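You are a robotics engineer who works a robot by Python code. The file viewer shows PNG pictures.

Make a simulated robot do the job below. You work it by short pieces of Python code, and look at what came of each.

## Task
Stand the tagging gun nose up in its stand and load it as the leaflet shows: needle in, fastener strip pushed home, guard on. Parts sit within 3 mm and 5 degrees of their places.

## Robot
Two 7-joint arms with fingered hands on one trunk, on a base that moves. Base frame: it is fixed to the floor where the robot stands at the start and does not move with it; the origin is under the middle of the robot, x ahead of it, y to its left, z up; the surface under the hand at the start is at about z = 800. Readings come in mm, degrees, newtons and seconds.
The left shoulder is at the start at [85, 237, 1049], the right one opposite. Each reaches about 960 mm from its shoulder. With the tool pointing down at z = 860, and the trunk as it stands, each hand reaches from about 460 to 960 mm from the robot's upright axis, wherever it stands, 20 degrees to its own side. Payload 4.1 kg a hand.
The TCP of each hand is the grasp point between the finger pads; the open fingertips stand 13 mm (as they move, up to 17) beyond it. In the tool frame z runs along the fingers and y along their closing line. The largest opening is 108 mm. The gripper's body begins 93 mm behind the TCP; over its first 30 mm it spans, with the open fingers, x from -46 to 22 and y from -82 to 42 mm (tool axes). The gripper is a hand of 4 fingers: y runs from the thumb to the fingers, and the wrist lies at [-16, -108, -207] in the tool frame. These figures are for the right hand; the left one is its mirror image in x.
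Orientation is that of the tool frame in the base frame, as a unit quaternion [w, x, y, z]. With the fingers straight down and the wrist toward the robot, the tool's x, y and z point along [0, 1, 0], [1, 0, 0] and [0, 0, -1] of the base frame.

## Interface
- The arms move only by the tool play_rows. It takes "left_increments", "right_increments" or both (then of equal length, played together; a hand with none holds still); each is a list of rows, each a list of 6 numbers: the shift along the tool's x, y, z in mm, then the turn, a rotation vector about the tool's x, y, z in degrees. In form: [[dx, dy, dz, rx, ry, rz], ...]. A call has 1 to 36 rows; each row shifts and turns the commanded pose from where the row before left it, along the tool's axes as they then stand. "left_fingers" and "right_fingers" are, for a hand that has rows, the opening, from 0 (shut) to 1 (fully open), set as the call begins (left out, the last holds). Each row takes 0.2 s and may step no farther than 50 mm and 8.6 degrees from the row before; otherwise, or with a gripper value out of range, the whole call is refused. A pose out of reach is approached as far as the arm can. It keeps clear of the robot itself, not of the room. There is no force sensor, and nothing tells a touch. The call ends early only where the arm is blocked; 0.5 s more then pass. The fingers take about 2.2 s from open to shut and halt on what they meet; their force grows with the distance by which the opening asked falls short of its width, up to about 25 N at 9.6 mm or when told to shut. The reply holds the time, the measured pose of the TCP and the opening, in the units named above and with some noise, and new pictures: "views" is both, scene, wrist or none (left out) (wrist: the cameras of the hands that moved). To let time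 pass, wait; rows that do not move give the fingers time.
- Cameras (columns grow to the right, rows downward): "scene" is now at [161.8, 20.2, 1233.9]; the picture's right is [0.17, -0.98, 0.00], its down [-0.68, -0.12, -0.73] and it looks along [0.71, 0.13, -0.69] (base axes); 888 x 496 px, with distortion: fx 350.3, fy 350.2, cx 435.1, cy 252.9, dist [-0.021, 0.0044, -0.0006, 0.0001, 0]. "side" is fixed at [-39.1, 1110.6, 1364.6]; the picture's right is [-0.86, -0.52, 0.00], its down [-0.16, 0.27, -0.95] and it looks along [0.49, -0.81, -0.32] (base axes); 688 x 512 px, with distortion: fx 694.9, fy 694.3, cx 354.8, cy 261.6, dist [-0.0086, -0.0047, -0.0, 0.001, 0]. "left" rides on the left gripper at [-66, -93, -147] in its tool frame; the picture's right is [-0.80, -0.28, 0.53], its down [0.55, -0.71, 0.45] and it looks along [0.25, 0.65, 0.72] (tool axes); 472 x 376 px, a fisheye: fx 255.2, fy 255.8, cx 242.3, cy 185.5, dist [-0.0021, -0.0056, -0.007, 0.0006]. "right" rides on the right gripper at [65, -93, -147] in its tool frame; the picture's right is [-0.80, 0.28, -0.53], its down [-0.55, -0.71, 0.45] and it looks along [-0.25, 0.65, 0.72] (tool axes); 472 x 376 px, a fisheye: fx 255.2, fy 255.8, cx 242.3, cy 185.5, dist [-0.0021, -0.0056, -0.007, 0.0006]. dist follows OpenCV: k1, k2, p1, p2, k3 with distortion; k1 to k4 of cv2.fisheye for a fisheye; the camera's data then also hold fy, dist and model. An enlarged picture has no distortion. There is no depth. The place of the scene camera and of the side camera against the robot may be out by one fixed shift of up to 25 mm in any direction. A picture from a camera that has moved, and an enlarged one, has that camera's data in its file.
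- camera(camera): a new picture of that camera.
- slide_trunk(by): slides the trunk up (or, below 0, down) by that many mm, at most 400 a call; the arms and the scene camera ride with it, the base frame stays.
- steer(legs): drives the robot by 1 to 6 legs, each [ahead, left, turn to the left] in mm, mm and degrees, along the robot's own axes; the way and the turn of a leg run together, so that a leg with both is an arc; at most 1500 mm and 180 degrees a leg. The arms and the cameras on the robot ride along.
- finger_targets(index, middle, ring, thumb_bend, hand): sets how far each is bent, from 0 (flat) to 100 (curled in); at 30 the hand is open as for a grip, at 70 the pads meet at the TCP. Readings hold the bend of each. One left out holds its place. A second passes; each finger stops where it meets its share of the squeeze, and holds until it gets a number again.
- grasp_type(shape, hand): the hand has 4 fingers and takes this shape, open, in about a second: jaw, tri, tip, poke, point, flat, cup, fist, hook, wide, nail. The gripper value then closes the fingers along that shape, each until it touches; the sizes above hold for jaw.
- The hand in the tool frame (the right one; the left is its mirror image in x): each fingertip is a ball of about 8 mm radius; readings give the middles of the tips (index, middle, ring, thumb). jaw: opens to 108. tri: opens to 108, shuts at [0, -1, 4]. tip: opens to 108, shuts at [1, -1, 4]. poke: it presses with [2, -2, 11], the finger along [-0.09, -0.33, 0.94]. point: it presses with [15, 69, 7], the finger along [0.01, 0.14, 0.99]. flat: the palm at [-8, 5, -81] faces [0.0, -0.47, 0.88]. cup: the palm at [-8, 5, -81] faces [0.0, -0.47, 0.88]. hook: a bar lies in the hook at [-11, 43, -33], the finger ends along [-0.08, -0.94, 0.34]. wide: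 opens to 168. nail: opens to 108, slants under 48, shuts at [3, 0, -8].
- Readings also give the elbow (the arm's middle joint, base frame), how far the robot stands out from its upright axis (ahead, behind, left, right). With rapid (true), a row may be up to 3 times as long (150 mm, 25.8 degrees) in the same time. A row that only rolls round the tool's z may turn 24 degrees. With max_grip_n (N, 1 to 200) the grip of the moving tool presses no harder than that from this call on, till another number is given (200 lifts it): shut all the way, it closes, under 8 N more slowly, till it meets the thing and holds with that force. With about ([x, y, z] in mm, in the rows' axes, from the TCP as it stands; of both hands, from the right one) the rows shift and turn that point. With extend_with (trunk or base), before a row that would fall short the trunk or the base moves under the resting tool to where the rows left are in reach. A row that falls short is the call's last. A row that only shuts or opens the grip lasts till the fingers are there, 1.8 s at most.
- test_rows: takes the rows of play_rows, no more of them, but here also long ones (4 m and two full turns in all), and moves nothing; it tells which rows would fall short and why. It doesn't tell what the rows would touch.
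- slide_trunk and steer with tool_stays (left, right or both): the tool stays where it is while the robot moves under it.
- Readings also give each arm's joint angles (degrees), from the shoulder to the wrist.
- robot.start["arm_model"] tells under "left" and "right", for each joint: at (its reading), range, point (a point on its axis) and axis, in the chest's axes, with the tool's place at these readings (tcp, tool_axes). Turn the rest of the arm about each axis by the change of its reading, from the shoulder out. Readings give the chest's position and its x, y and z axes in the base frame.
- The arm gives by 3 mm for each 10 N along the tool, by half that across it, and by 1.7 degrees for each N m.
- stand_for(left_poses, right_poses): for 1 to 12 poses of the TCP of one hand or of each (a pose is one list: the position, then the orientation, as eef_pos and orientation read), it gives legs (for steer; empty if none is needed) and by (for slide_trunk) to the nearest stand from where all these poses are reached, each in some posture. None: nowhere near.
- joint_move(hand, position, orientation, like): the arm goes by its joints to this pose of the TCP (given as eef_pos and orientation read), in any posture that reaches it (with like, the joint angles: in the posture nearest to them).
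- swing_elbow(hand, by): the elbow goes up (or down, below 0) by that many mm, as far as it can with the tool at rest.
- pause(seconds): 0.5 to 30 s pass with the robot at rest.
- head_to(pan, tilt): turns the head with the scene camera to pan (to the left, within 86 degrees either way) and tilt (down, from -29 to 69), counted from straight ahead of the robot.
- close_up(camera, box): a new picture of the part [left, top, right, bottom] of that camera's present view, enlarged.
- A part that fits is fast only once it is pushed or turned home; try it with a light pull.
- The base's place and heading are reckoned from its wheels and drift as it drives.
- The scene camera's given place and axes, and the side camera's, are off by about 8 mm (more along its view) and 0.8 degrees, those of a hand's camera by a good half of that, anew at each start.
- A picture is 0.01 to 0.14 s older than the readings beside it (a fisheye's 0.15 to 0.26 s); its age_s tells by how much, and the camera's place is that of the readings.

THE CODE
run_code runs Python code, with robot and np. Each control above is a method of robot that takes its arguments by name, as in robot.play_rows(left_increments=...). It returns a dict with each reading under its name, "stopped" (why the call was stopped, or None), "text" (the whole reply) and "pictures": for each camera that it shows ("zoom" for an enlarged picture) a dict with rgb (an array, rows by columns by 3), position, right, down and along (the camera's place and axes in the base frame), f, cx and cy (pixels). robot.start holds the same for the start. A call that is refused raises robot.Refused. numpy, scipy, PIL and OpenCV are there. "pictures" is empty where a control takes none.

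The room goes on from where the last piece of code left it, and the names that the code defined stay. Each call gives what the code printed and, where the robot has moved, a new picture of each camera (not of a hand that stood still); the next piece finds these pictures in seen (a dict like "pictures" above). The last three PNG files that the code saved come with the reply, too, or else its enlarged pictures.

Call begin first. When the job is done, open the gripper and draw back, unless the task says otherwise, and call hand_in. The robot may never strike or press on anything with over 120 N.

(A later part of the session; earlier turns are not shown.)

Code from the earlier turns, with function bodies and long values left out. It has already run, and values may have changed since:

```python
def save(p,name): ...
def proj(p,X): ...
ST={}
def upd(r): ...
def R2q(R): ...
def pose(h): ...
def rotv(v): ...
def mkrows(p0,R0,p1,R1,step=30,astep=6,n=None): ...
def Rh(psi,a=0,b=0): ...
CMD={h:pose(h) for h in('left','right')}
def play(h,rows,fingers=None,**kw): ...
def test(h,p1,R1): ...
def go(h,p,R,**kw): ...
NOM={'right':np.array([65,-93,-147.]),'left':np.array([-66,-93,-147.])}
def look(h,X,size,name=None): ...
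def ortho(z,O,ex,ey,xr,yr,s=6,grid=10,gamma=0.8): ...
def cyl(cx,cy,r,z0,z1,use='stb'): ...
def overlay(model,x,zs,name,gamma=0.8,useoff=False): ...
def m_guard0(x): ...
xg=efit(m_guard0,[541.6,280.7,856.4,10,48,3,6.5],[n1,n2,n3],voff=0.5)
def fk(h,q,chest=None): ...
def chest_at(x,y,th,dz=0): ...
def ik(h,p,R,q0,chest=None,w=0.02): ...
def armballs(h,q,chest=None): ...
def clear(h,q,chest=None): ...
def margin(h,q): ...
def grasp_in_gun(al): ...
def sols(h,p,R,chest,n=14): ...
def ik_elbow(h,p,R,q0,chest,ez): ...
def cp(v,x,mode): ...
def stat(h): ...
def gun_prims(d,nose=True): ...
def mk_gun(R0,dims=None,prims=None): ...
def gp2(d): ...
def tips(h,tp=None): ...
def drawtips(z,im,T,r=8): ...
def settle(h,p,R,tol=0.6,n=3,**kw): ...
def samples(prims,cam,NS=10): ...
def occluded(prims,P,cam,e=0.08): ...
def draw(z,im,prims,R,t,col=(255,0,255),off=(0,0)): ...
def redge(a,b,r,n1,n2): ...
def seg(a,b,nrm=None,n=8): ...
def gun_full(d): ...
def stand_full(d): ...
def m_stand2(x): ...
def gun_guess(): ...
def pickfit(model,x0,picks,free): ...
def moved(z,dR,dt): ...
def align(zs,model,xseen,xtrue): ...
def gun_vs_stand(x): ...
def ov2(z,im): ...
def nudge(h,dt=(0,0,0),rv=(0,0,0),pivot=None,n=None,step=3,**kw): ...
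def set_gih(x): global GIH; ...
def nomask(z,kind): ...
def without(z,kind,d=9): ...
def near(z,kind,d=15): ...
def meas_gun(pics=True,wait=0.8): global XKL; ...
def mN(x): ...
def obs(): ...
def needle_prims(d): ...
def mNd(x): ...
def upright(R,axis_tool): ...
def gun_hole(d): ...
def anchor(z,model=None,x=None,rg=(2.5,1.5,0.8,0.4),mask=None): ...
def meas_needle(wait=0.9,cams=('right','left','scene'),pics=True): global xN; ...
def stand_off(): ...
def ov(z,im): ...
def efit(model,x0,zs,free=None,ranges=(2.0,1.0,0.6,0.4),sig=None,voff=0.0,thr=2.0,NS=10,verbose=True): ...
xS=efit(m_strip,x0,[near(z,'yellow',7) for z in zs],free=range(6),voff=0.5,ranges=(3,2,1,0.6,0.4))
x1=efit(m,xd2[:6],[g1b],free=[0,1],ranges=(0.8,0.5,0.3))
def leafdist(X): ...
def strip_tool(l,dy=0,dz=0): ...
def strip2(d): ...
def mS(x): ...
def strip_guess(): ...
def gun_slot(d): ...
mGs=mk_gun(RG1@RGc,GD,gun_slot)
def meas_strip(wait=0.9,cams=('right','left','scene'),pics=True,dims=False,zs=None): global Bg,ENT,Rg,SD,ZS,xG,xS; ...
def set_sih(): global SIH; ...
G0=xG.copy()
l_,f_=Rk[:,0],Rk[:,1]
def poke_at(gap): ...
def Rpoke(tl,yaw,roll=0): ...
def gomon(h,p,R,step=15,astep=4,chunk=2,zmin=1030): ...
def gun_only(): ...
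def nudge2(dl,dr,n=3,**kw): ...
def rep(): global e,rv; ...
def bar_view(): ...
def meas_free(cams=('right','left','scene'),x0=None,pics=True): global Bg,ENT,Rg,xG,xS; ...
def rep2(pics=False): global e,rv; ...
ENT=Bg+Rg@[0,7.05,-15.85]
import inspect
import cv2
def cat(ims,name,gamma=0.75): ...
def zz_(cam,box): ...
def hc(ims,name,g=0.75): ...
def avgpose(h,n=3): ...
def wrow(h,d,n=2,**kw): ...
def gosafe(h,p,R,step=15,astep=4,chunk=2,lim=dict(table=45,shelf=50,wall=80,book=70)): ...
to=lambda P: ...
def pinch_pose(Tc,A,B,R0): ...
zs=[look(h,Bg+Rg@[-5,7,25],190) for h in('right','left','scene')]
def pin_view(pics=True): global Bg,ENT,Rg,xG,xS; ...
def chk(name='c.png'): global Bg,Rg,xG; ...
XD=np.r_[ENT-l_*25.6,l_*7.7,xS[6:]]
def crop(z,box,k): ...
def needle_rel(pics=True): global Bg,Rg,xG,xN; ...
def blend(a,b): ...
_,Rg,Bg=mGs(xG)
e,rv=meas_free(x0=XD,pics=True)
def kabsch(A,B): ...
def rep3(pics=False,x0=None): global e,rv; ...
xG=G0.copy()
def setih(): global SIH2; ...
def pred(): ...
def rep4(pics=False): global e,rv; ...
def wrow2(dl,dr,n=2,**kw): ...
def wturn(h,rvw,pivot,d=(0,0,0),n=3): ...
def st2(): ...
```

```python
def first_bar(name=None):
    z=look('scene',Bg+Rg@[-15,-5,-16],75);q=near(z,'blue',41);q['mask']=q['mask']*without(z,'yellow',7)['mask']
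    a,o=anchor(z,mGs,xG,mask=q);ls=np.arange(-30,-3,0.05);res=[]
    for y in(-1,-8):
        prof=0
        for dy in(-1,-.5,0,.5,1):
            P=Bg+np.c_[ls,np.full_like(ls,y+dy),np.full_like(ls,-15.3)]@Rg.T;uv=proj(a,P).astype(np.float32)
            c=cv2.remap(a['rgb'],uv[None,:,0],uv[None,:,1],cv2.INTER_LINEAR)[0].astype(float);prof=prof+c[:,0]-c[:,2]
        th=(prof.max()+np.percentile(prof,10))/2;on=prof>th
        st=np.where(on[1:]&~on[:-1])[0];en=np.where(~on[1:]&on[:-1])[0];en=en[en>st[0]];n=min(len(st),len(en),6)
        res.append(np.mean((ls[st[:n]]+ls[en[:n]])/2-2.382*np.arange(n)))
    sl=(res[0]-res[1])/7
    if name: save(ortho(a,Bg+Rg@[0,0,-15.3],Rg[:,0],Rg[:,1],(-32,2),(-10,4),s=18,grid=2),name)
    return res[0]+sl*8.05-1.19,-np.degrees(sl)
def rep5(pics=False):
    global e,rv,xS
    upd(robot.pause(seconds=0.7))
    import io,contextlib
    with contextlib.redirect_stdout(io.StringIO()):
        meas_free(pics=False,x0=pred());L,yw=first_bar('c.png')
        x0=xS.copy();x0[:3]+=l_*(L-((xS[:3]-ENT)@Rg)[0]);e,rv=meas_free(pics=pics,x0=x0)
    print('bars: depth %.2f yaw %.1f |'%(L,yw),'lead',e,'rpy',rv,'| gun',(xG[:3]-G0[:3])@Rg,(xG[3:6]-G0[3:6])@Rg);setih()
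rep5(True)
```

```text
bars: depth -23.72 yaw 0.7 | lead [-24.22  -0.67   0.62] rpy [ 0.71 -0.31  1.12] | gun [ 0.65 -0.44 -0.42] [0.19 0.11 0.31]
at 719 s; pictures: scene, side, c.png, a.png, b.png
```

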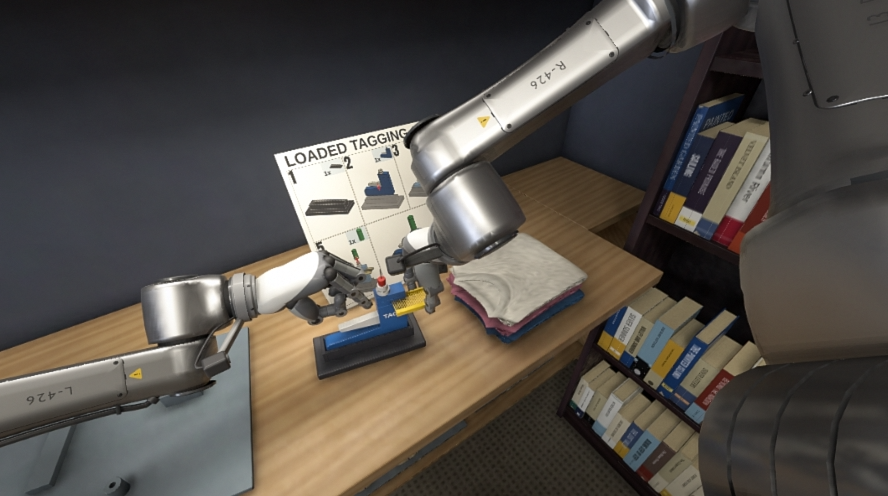

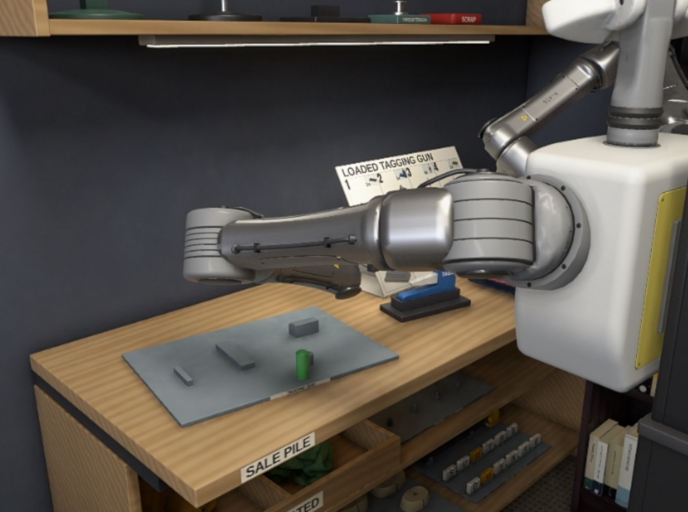

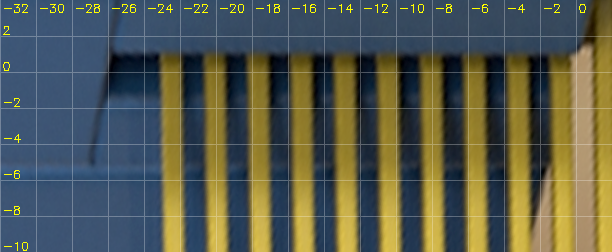

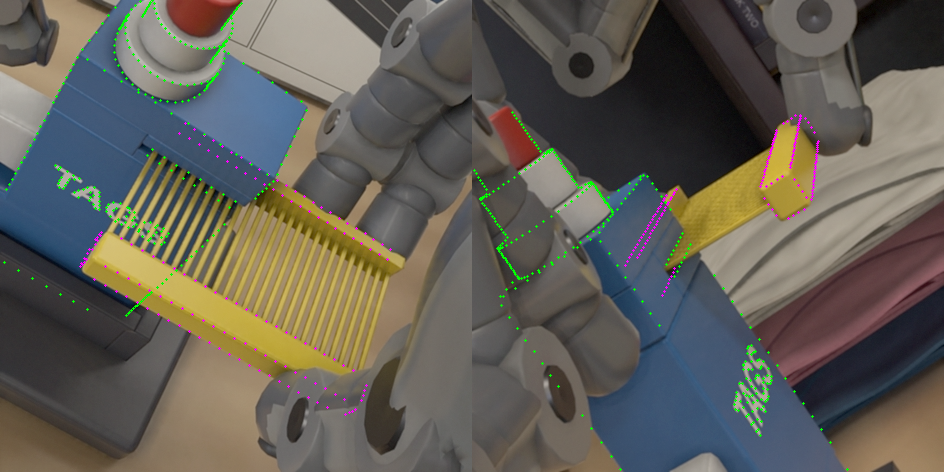

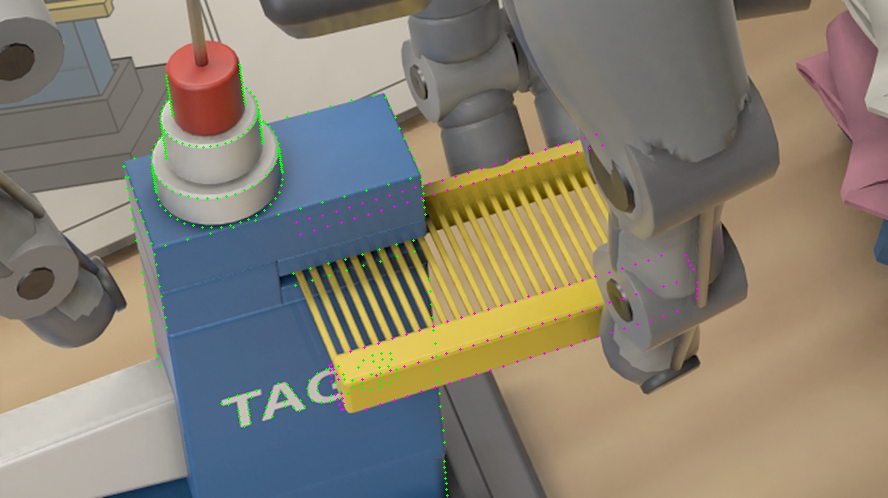

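```python
wturn('right',np.array([0,0,-5.2]),ENT-l_*11.5,d=l_*1.0,n=5);rep5();st2()
wrow('left',l_*4.2+f_*1.5+[0,0,-1.5],3);rep5();st2()
for i in range(3):
    wrow2(l_*0.0,-l_*1.3,3);rep5();st2()
```

```text
bars: depth -21.26 yaw -3.8 | lead [-21.4    0.52   0.25] rpy [-0.17 -0.64 -3.6 ] | gun [ 0.79 -1.71 -0.16] [1.03 0.16 0.22]
  left [-59.6   5.9 -12.5] [-3.0, 1.4, 3.1] [[8.3, 21.4, 3.6], [-8.7, 22.0, 4.9], [-1.9, -26.1, 2.7]]
bars: depth -21.23 yaw -3.8 | lead [-21.41   0.54   0.3 ] rpy [-0.13 -0.56 -3.55] | gun [ 0.81 -1.73  0.08] [1.08 0.14 0.18]
  left [-54.6   7.7 -15. ] [-3.0, 1.4, 3.1] [[8.3, 21.4, 3.6], [-8.7, 22.0, 4.9], [-1.9, -26.1, 2.7]]
bars: depth -21.97 yaw -3.6 | lead [-21.82   0.62   0.16] rpy [-0.13 -1.47 -3.53] | gun [-0.29 -1.88  0.31] [ 0.8   0.07 -0.  ]
  left [-53.5   7.8 -15.1] [-3.0, 1.4, 3.1] [[8.3, 21.4, 3.6], [-8.7, 22.0, 4.9], [-1.9, -26.1, 2.7]]
bars: depth -23.05 yaw -3.6 | lead [-23.21   0.55   0.3 ] rpy [ 0.06 -1.15 -3.31] | gun [ 0.21 -0.71  0.03] [ 0.57  0.05 -0.08]
  left [-55.7   6.5 -15.6] [-3.0, -0.5, 2.5] [[8.3, 21.4, 3.6], [-8.7, 22.0, 4.9], [-1.9, -26.1, 2.7]]
bars: depth -24.55 yaw -3.2 | lead [-24.71   0.55   0.46] rpy [ 0.16 -0.86 -3.09] | gun [ 0.06 -0.64 -0.06] [ 0.31  0.06 -0.2 ]
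  left [-57.9   6.3 -16.5] [-3.0, -2.8, 1.5] [[8.9, 24.0, 4.4], [-8.7, 22.0, 4.9], [-2.3, -25.1, 2.9]]
at 729 s; pictures: scene, right, left, side, c.png
```

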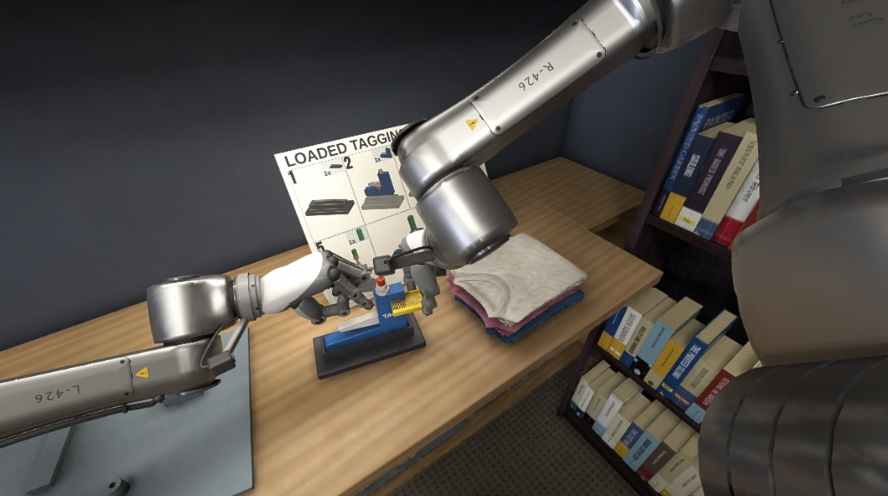

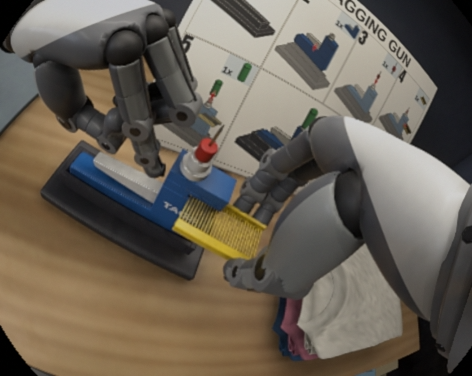

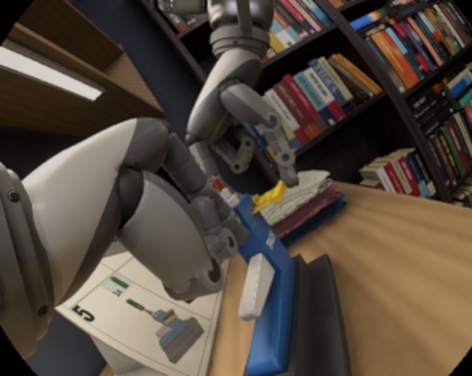

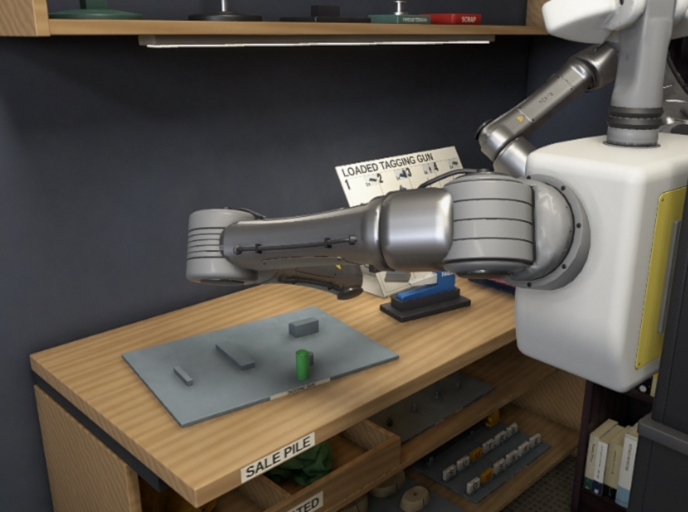

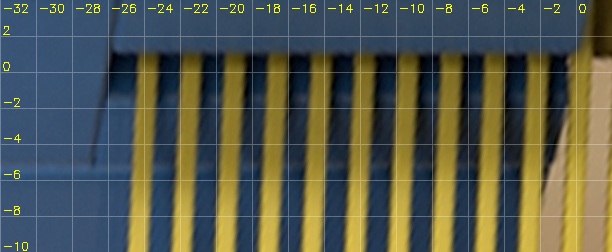

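```python
wturn('right',np.array([0,0,-2.4]),ENT-l_*12.5,d=l_*0.4+f_*0.6,n=4);rep5();st2()
for d in (3.0,1.5,1.5):
    wrow('left',l_*d,3);rep5();st2()
    if e[0]<-25.3: break
```

```text
bars: depth -24.61 yaw -3.6 | lead [-24.94   0.59   0.32] rpy [-0.21 -0.78 -3.18] | gun [-0.54 -1.84  0.38] [ 0.78  0.04 -0.07]
  left [-57.1   7.6 -17.1] [-3.0, -2.8, 1.5] [[9.9, 22.9, 3.6], [-8.7, 23.5, 3.9], [-2.3, -25.1, 2.9]]
bars: depth -24.66 yaw -3.6 | lead [-25.03   0.58   0.39] rpy [-0.04 -0.72 -3.06] | gun [-0.64 -1.97  0.12] [ 0.72  0.09 -0.13]
  left [-54.5   7.3 -17.2] [-3.0, -2.8, 1.5] [[9.9, 22.9, 3.6], [-8.7, 23.5, 3.9], [-2.3, -25.1, 2.9]]
bars: depth -24.77 yaw -3.4 | lead [-25.57   0.53   0.41] rpy [-0.1  -0.63 -2.9 ] | gun [-0.33 -1.93  0.02] [ 0.67  0.2  -0.19]
  left [-53.4   7.1 -18.1] [-3.2, -2.2, 3.1] [[9.9, 22.9, 3.6], [-8.7, 23.5, 3.9], [-2.3, -25.1, 2.9]]
at 734 s; pictures: scene, side, c.png
```

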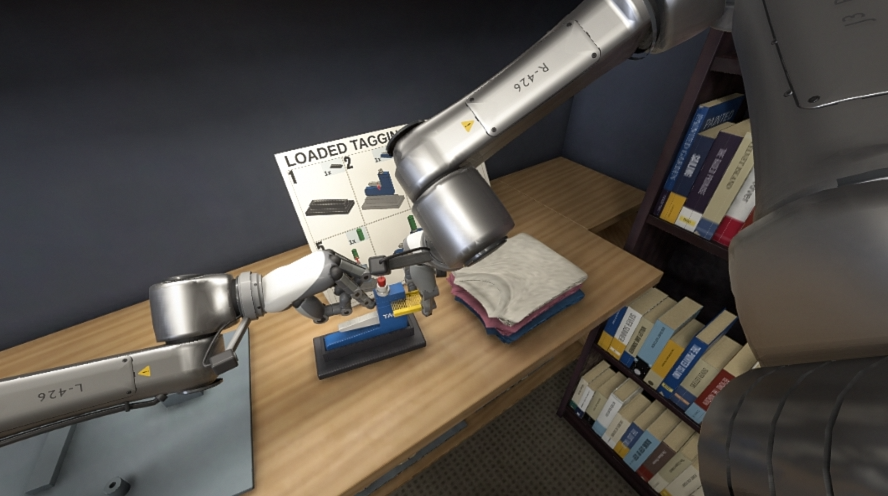

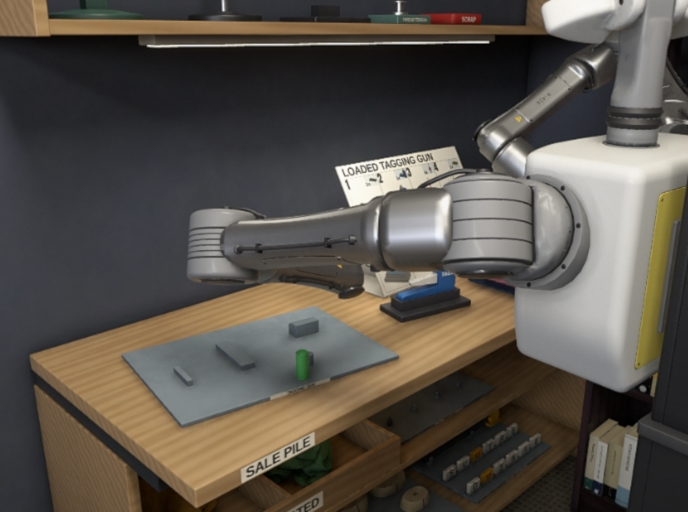

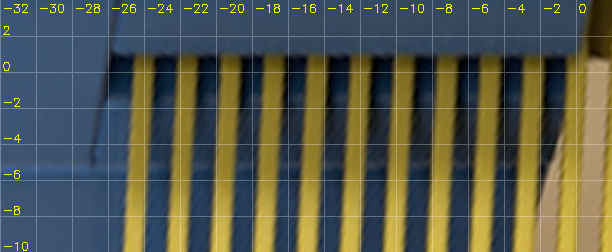

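```python
for i in range(3):
    wrow2(l_*1.2,-l_*1.2,3);rep5();st2()
    if first_bar()[0]<-25.3: break
```

```text
bars: depth -25.09 yaw -3.3 | lead [-25.7    0.4    0.51] rpy [-0.06 -0.61 -2.81] | gun [ 0.58 -0.79  0.01] [ 0.02  0.43 -0.33]
  left [-54.    7.6 -16.4] [-2.8, -0.8, 2.9] [[8.7, 23.4, 4.2], [-8.7, 23.5, 3.9], [-2.5, -25.1, 2.1]]
bars: depth -25.07 yaw -3.5 | lead [-25.99   0.47   0.45] rpy [ 0.01 -0.51 -2.81] | gun [ 0.58 -1.28 -0.11] [ 0.28  0.34 -0.31]
  left [-53.3   7.6 -17.1] [-2.8, -0.8, 2.9] [[10.2, 22.3, 4.4], [-8.7, 23.5, 3.9], [-2.0, -24.9, 3.3]]
bars: depth -25.08 yaw -3.4 | lead [-25.89   0.51   0.58] rpy [ 0.06 -0.41 -2.94] | gun [ 0.08 -0.49 -0.7 ] [ 0.19  0.09 -0.37]
  left [-54.6   7.1 -16.3] [-3.0, -3.5, 1.8] [[10.2, 22.3, 4.4], [-8.7, 23.5, 3.9], [-2.0, -24.9, 3.3]]
at 740 s; pictures: scene, side, c.png
```

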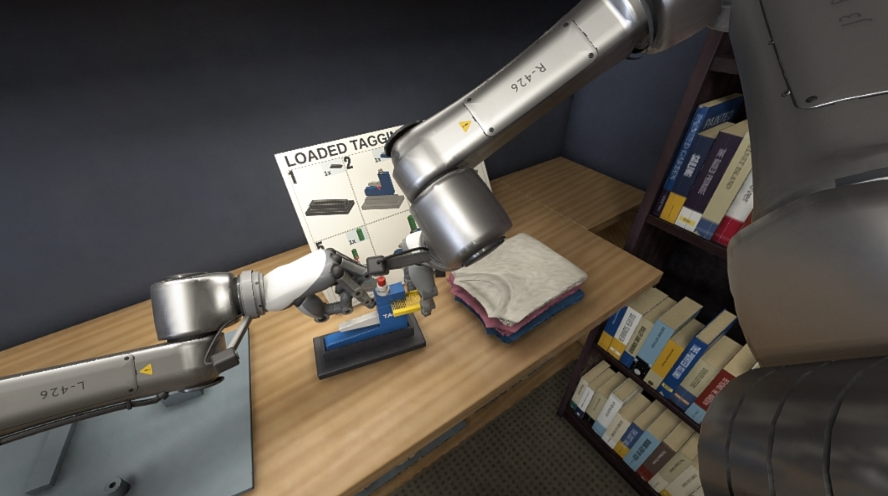

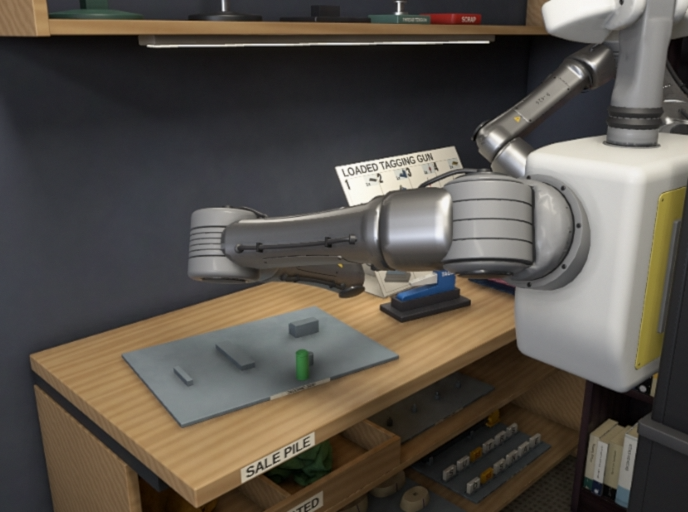

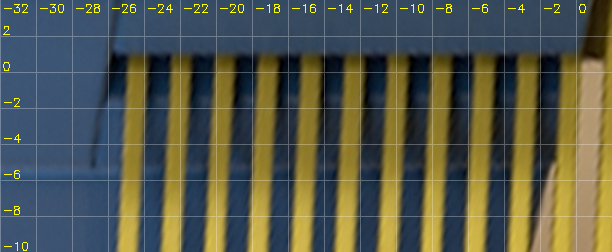

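```python
wrow2(-l_*2.6,l_*2.4,3);rep5();st2()
wturn('right',np.array([0,0,6.3]),ENT-l_*12.5,d=-f_*0.3,n=6);wrow('left',-l_*2.5,2);rep5();st2()
```

```text
bars: depth -25.08 yaw -3.3 | lead [-25.88   0.49   0.52] rpy [ 0.08 -0.44 -2.84] | gun [ 0.98 -0.78 -0.66] [ 0.19  0.46 -0.36]
  left [-53.2   7.1 -17.2] [-3.0, -1.4, 3.0] [[10.2, 22.4, 4.7], [-8.7, 23.5, 3.9], [-2.0, -24.9, 3.3]]
bars: depth -25.12 yaw -1.0 | lead [-25.62  -0.02   0.32] rpy [ 0.93 -0.79 -0.76] | gun [2.21 0.06 0.51] [-0.39  1.14 -0.12]
  left [-54.4   7.8 -17.4] [-1.9, 0.8, 4.3] [[10.2, 22.4, 4.7], [-9.0, 22.0, 3.2], [-1.4, -26.4, 3.5]]
at 745 s; pictures: scene, right, side, c.png
```

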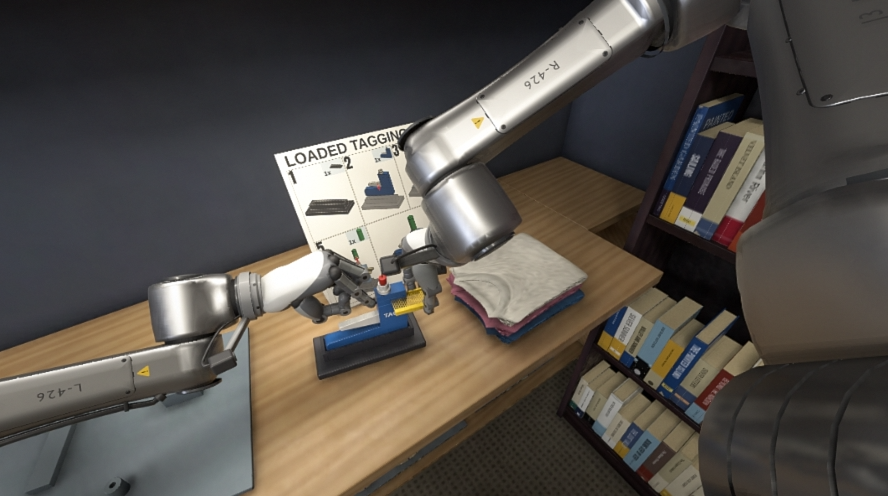

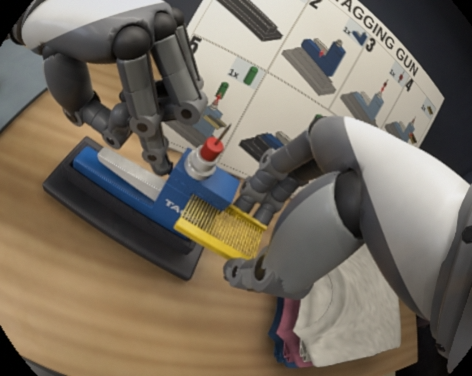

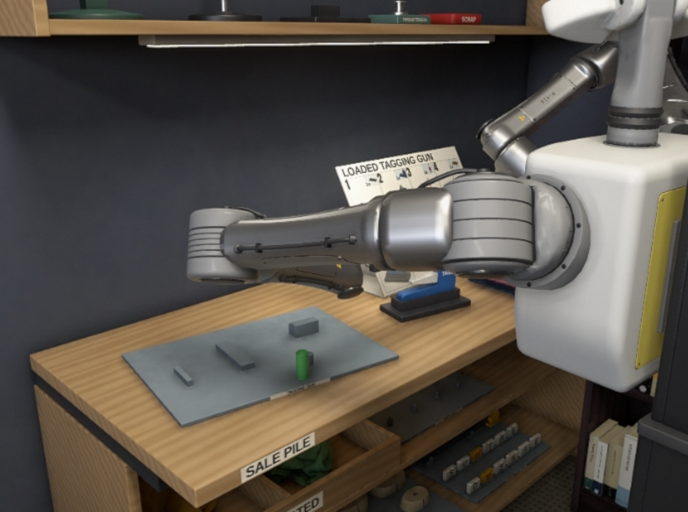

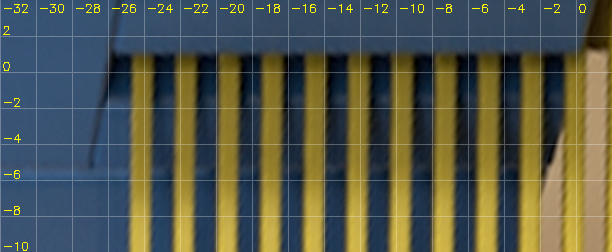

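```python
wrow2(-l_*9,-l_*1.8,4);rep5();st2()
CMD['right']=pose('right');play('right',[[0]*6]*3,fingers=0.0,max_grip_n=7);play('right',[[0]*6]*5,fingers=0.52)
upd(robot.pause(seconds=0.8));meas_free(x0=XD,pics=True);print(first_bar('c.png'));gun_vs_stand(xG)
```

```text
bars: depth -26.09 yaw -0.1 | lead [-25.42   0.24   0.11] rpy [ 1.52 -1.37 -0.23] | gun [ 0.16 -0.17  0.78] [-0.61  1.44  0.1 ]
  left [-58.9   7.4 -16.5] [-2.0, 1.8, 4.1] [[10.2, 22.4, 4.7], [-9.9, 21.7, 4.0], [-1.4, -26.4, 3.5]]
fit [ 484.59 -150.35  901.32   -3.5    -7.19   -0.18   62.06    2.83    8.83   35.75    6.51    7.22    1.  ] n [106, 87, 83] med 0.064 
gun [ 466.76 -169.75  916.76    0.18    0.15    0.03] lead end (l,y,z) [-25.4   -0.08   0.4 ] roll,pitch,yaw [ 7.93  0.19 -0.13]
(np.float64(-24.818541666666498), np.float64(-1.6711269024648934))
bottom ends / top in stand frame [[-68.94, -0.57, -19.83], [66.86, -0.49, -20.05], [67.02, -0.1, 81.95]] rot [-0.22  0.09  0.03]
at 751 s; pictures: scene, right, left, side, a.png, b.png, c.png
```

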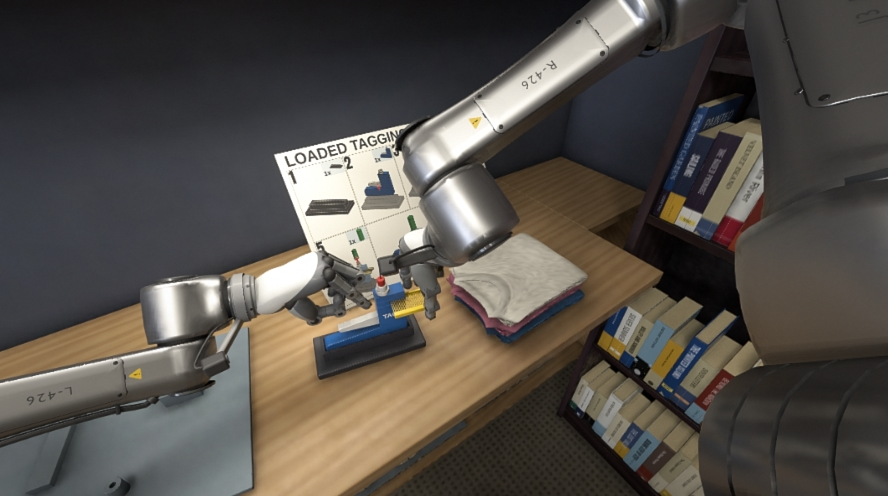

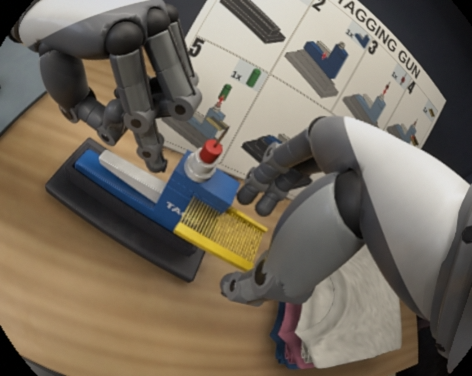

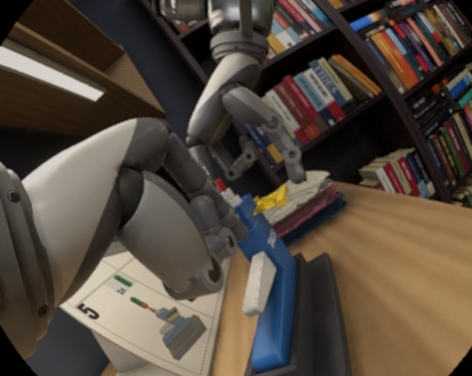

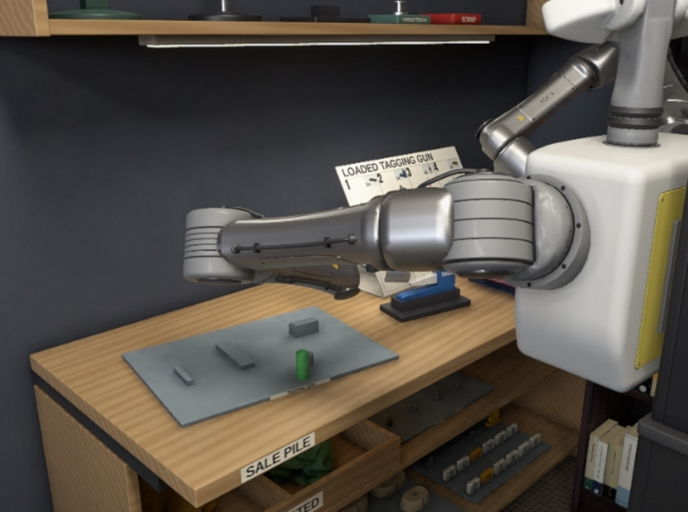

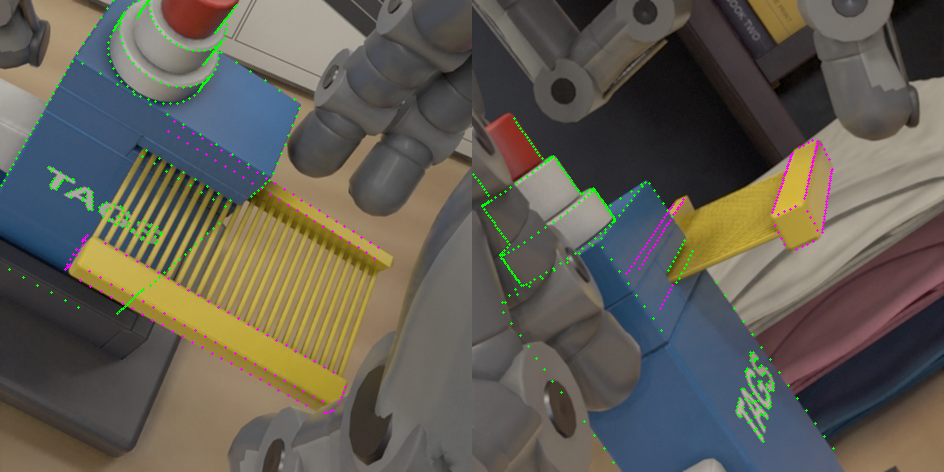

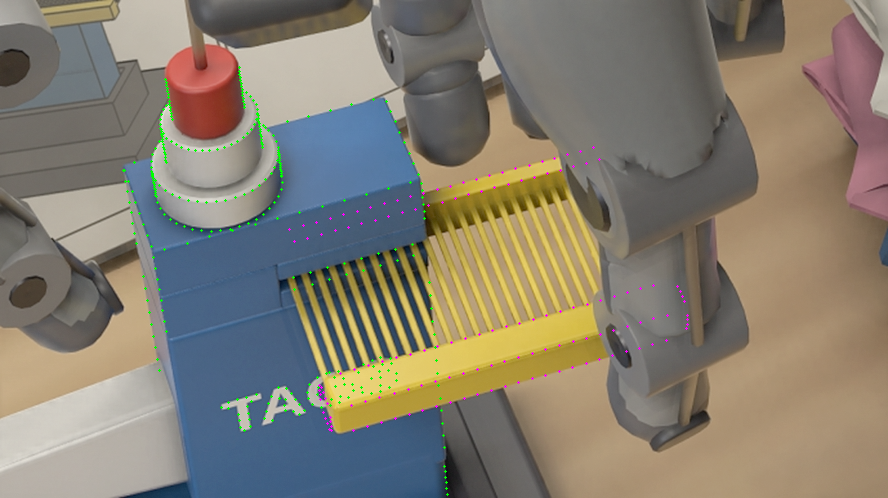

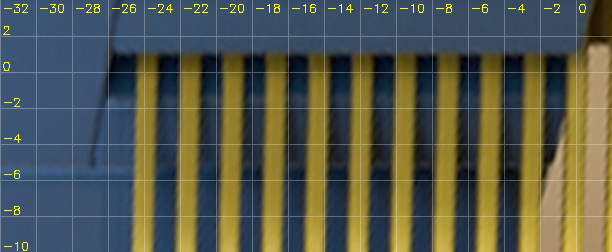

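```python
def goall(h,p,R,step=18,astep=4,chunk=2,lim=dict(table=45,shelf=45,wall=60,book=65),zmin=1030):
    CMD[h]=pose(h);t=test(h,p,R)
    if not t.startswith('every'): print('NOT IN REACH',t[:300]);return False
    rows=mkrows(*CMD[h],np.array(p,float),R,step,astep)
    for i in range(0,len(rows),chunk):
        r=play(h,rows[i:i+chunk])
        if r['stopped']: return False
        if ST[h+'_elbow'][2]<zmin: print('swing from',ST[h+'_elbow']);upd(robot.swing_elbow(hand=h,by=1130-ST[h+'_elbow'][2]))
        c=clear(h,np.array(ST[h+'_joint angles']))
        if any(c[k]<v for k,v in lim.items()): print('halt',c,pose(h)[0]);stat(h);return False
    print('err',pose(h)[0]-p);stat(h);return True
p,R=pose('right');go('right',p+l_*6+[0,0,28],R,step=7);goall('right',p+l_*15+[0,0,105],Rh(-20))
p,R=pose('left')
ok=goall('left',p-l_*25+[0,0,20],R) and goall('left',p-l_*50+[0,0,90],Rh(-117,-25))
if ok:
    upd(robot.grasp_type(shape='fist',hand='left'))
    ok=goall('left',[620,110,1000],Rh(-100,-20)) and goall('left',[740,335,1000],Rh(-85,-10))
print(ok)
upd(robot.head_to(pan=22,tilt=48));
```

```text
right at [ 444.9 -191.   932.8] err [-0.84 -0.77 -0.3 ] ang [ 0.06 -0.1  -0.  ] w 55.9 elbow [165.5, -370.9, 1337.2]
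err [ 1.21  0.52 -0.2 ]
right [ 130.   84. -122.  129. -104.   55. -104.] elbow [102.3, -375.0, 1351.6] {'table': 328, 'shelf': 151, 'wall': 394, 'book': 132}
err [-0.61 -1.39 -2.3 ]
left [ 74.  42. -93. 102.  23.  24.  48.] elbow [586.3, 428.8, 1080.8] {'table': 77, 'shelf': 217, 'wall': 245, 'book': 745}
err [1.28 1.12 2.2 ]
left [ 104.   46. -112.  105.   21.   25.   68.] elbow [576.6, 401.1, 1262.6] {'table': 215, 'shelf': 100, 'wall': 240, 'book': 745}
err [-0.5 -2.1 -1.4]
left [ 110.   70. -127.  113.   15.   26.   71.] elbow [518.2, 550.6, 1301.7] {'table': 237, 'shelf': 129, 'wall': 253, 'book': 921}
err [-0.3  2.3  0.2]
left [ 102.   87. -122.   90.  -14.   49.   93.] elbow [458.7, 647.3, 1268.2] {'table': 272, 'shelf': 94, 'wall': 228, 'book': 1018}
True
at 776 s; pictures: scene, right, left, side
```

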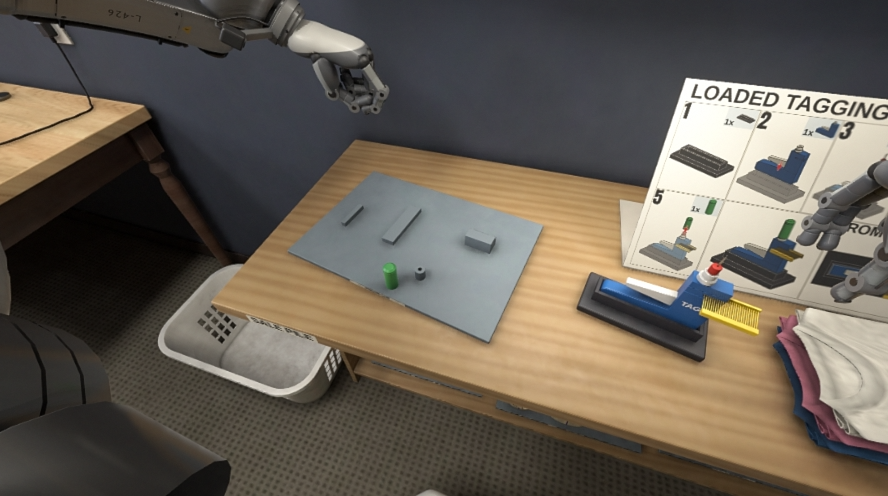

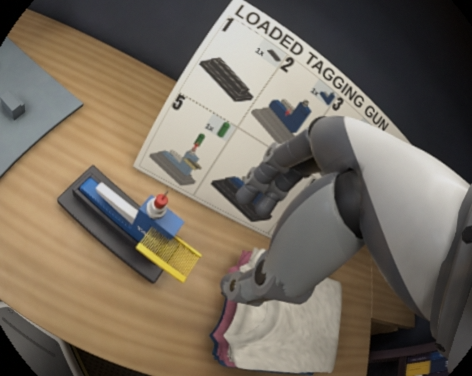

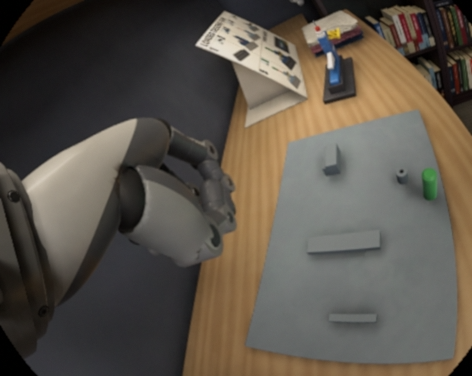

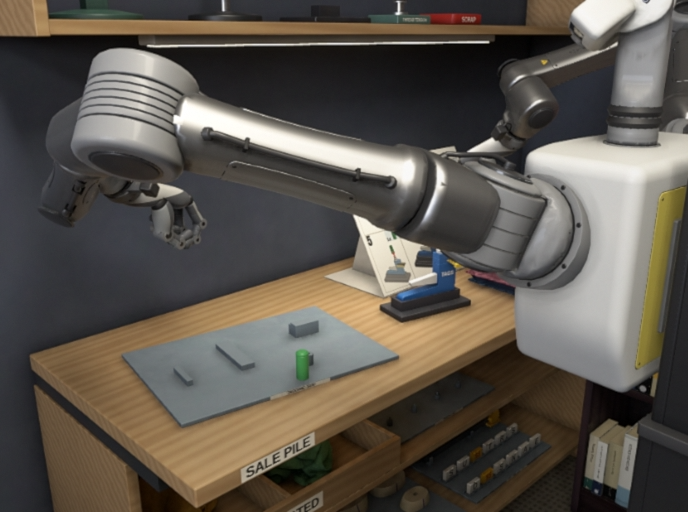

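```python
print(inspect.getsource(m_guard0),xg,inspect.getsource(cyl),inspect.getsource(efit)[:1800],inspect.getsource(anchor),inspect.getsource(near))
upd(robot.grasp_type(shape='tip',hand='right'));CMD['right']=pose('right');play('right',[[0]*6]*3,fingers=0.4)
RN=Rh(0)
ok=goall('right',[490,30,1010],Rh(-5),step=25) and goall('right',[543,280,930],RN,step=25)
print(ok,ST['right_fingertips'],ST['right_grip_width'])
```

```text
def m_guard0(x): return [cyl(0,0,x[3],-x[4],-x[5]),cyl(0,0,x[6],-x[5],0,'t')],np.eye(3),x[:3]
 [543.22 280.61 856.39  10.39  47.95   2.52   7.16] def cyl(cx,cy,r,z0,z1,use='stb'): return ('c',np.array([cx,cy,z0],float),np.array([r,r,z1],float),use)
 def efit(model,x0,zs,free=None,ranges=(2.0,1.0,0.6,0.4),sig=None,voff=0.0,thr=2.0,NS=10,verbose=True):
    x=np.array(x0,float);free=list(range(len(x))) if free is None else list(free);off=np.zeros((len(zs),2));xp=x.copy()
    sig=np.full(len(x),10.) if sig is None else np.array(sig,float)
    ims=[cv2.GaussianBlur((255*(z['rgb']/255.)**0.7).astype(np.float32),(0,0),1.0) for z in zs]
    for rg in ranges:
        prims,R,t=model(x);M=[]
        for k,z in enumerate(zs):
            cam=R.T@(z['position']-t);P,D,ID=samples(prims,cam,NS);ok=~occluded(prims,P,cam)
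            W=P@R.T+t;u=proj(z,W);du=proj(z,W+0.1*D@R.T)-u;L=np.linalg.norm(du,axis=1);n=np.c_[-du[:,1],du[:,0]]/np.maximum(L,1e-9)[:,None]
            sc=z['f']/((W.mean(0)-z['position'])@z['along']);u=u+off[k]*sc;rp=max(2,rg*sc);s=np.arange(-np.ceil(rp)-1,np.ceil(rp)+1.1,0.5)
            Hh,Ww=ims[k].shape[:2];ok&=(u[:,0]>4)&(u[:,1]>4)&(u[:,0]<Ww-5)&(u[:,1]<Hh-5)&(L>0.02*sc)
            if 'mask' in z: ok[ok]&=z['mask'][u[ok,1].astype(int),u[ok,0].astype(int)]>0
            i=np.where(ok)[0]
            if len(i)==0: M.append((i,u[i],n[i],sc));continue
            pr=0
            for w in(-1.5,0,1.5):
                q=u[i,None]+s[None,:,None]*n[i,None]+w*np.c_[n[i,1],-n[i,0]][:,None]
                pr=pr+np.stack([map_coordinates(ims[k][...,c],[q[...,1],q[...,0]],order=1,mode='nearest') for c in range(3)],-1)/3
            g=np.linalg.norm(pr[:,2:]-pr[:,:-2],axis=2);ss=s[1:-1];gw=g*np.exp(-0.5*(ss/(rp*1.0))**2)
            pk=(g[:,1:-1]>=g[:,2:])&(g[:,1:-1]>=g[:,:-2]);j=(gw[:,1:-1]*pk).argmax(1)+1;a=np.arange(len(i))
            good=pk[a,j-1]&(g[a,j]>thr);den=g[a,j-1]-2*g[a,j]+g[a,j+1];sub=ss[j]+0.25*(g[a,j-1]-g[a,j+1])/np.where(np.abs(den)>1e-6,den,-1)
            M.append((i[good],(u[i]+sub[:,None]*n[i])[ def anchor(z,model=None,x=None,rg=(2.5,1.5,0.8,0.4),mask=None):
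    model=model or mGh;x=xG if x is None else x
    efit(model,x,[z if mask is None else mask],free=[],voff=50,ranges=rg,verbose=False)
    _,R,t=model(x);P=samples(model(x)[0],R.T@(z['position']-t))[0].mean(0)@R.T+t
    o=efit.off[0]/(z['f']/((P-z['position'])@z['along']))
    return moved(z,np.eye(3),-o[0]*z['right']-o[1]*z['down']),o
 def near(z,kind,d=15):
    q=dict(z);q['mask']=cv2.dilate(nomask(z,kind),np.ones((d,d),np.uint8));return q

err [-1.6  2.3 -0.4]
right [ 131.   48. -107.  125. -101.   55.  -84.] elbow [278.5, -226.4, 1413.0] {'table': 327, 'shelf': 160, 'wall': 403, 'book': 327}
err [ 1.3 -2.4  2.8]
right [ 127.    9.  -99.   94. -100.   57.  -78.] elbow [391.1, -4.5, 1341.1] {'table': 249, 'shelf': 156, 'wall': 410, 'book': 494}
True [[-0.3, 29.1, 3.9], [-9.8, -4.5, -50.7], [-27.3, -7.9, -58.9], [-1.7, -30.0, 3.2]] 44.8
at 791 s; pictures: scene, right, side
```

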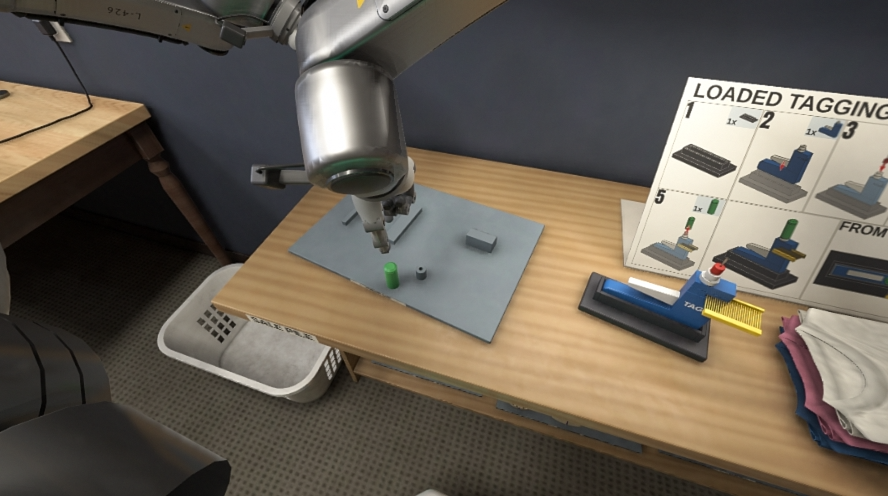

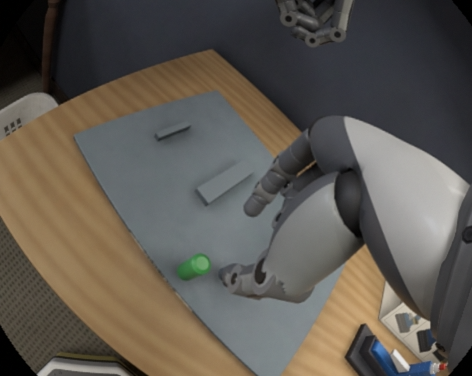

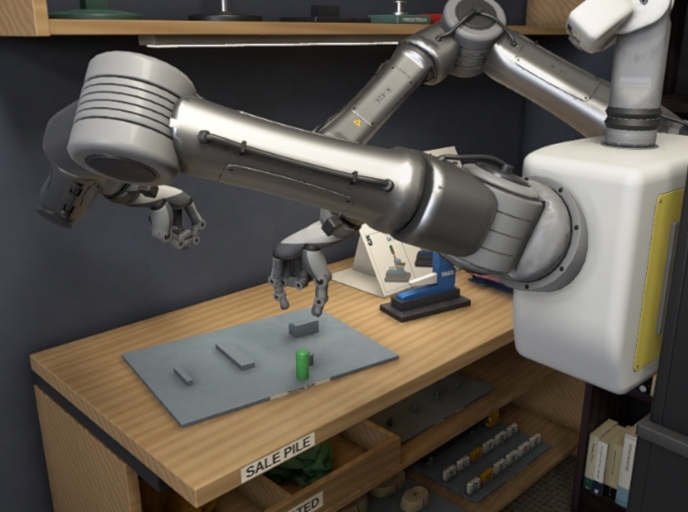

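```python
go('right',[543,280.6,885],RN,step=12);upd(robot.pause(seconds=0.8))
def meas_guard0(cams=('right','left','scene','side'),pics=True):
    global xg
    zs=[look(h,xg[:3]-[0,0,20],95 if h in NOM else 150) for h in cams]
    x=efit(m_guard0,xg,[near(z,'green',7) for z in zs],free=[0,1,2],voff=1.0,ranges=(4,2.5,1.5,0.8,0.4))
    print('offs',efit.off.round(2).tolist());xg=x
    if pics: overlay(m_guard0,xg,zs[:3],'a.png',useoff=True)
    return zs
zs=meas_guard0(('right','left','scene'))
# relative to the right camera only
x1=efit(m_guard0,xg,[near(zs[0],'green',7)],free=[0,1],ranges=(2,1,0.5));print(x1,tips('right')[[0,3]])
```

```text
right at [542.5 282.2 884.2] err [-0.5  1.6 -0.8] ang [ 0.24 -0.08  0.32] w 44.8 elbow [404.7, 8.6, 1311.7]
fit [543.52 279.69 855.02  10.39  47.95   2.52   7.16] n [89, 84, 60] med 0.105 ('off', [[-0.31, 0.12], [0.51, -1.17], [-0.65, -0.41]])
Traceback (most recent call last):
  File "code149", line 9, in <module>
    zs=meas_guard0(('right','left','scene'))
  File "code149", line 6, in meas_guard0
    print('offs',efit.off.round(2).tolist());xg=x
                 ^^^^^^^^^^^^^^
AttributeError: 'list' object has no attribute 'round'. Did you mean: 'count'?
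at 793 s; pictures: scene, right, side, 2167_zoom.png, 2169_zoom.png, 2171_zoom.png
```

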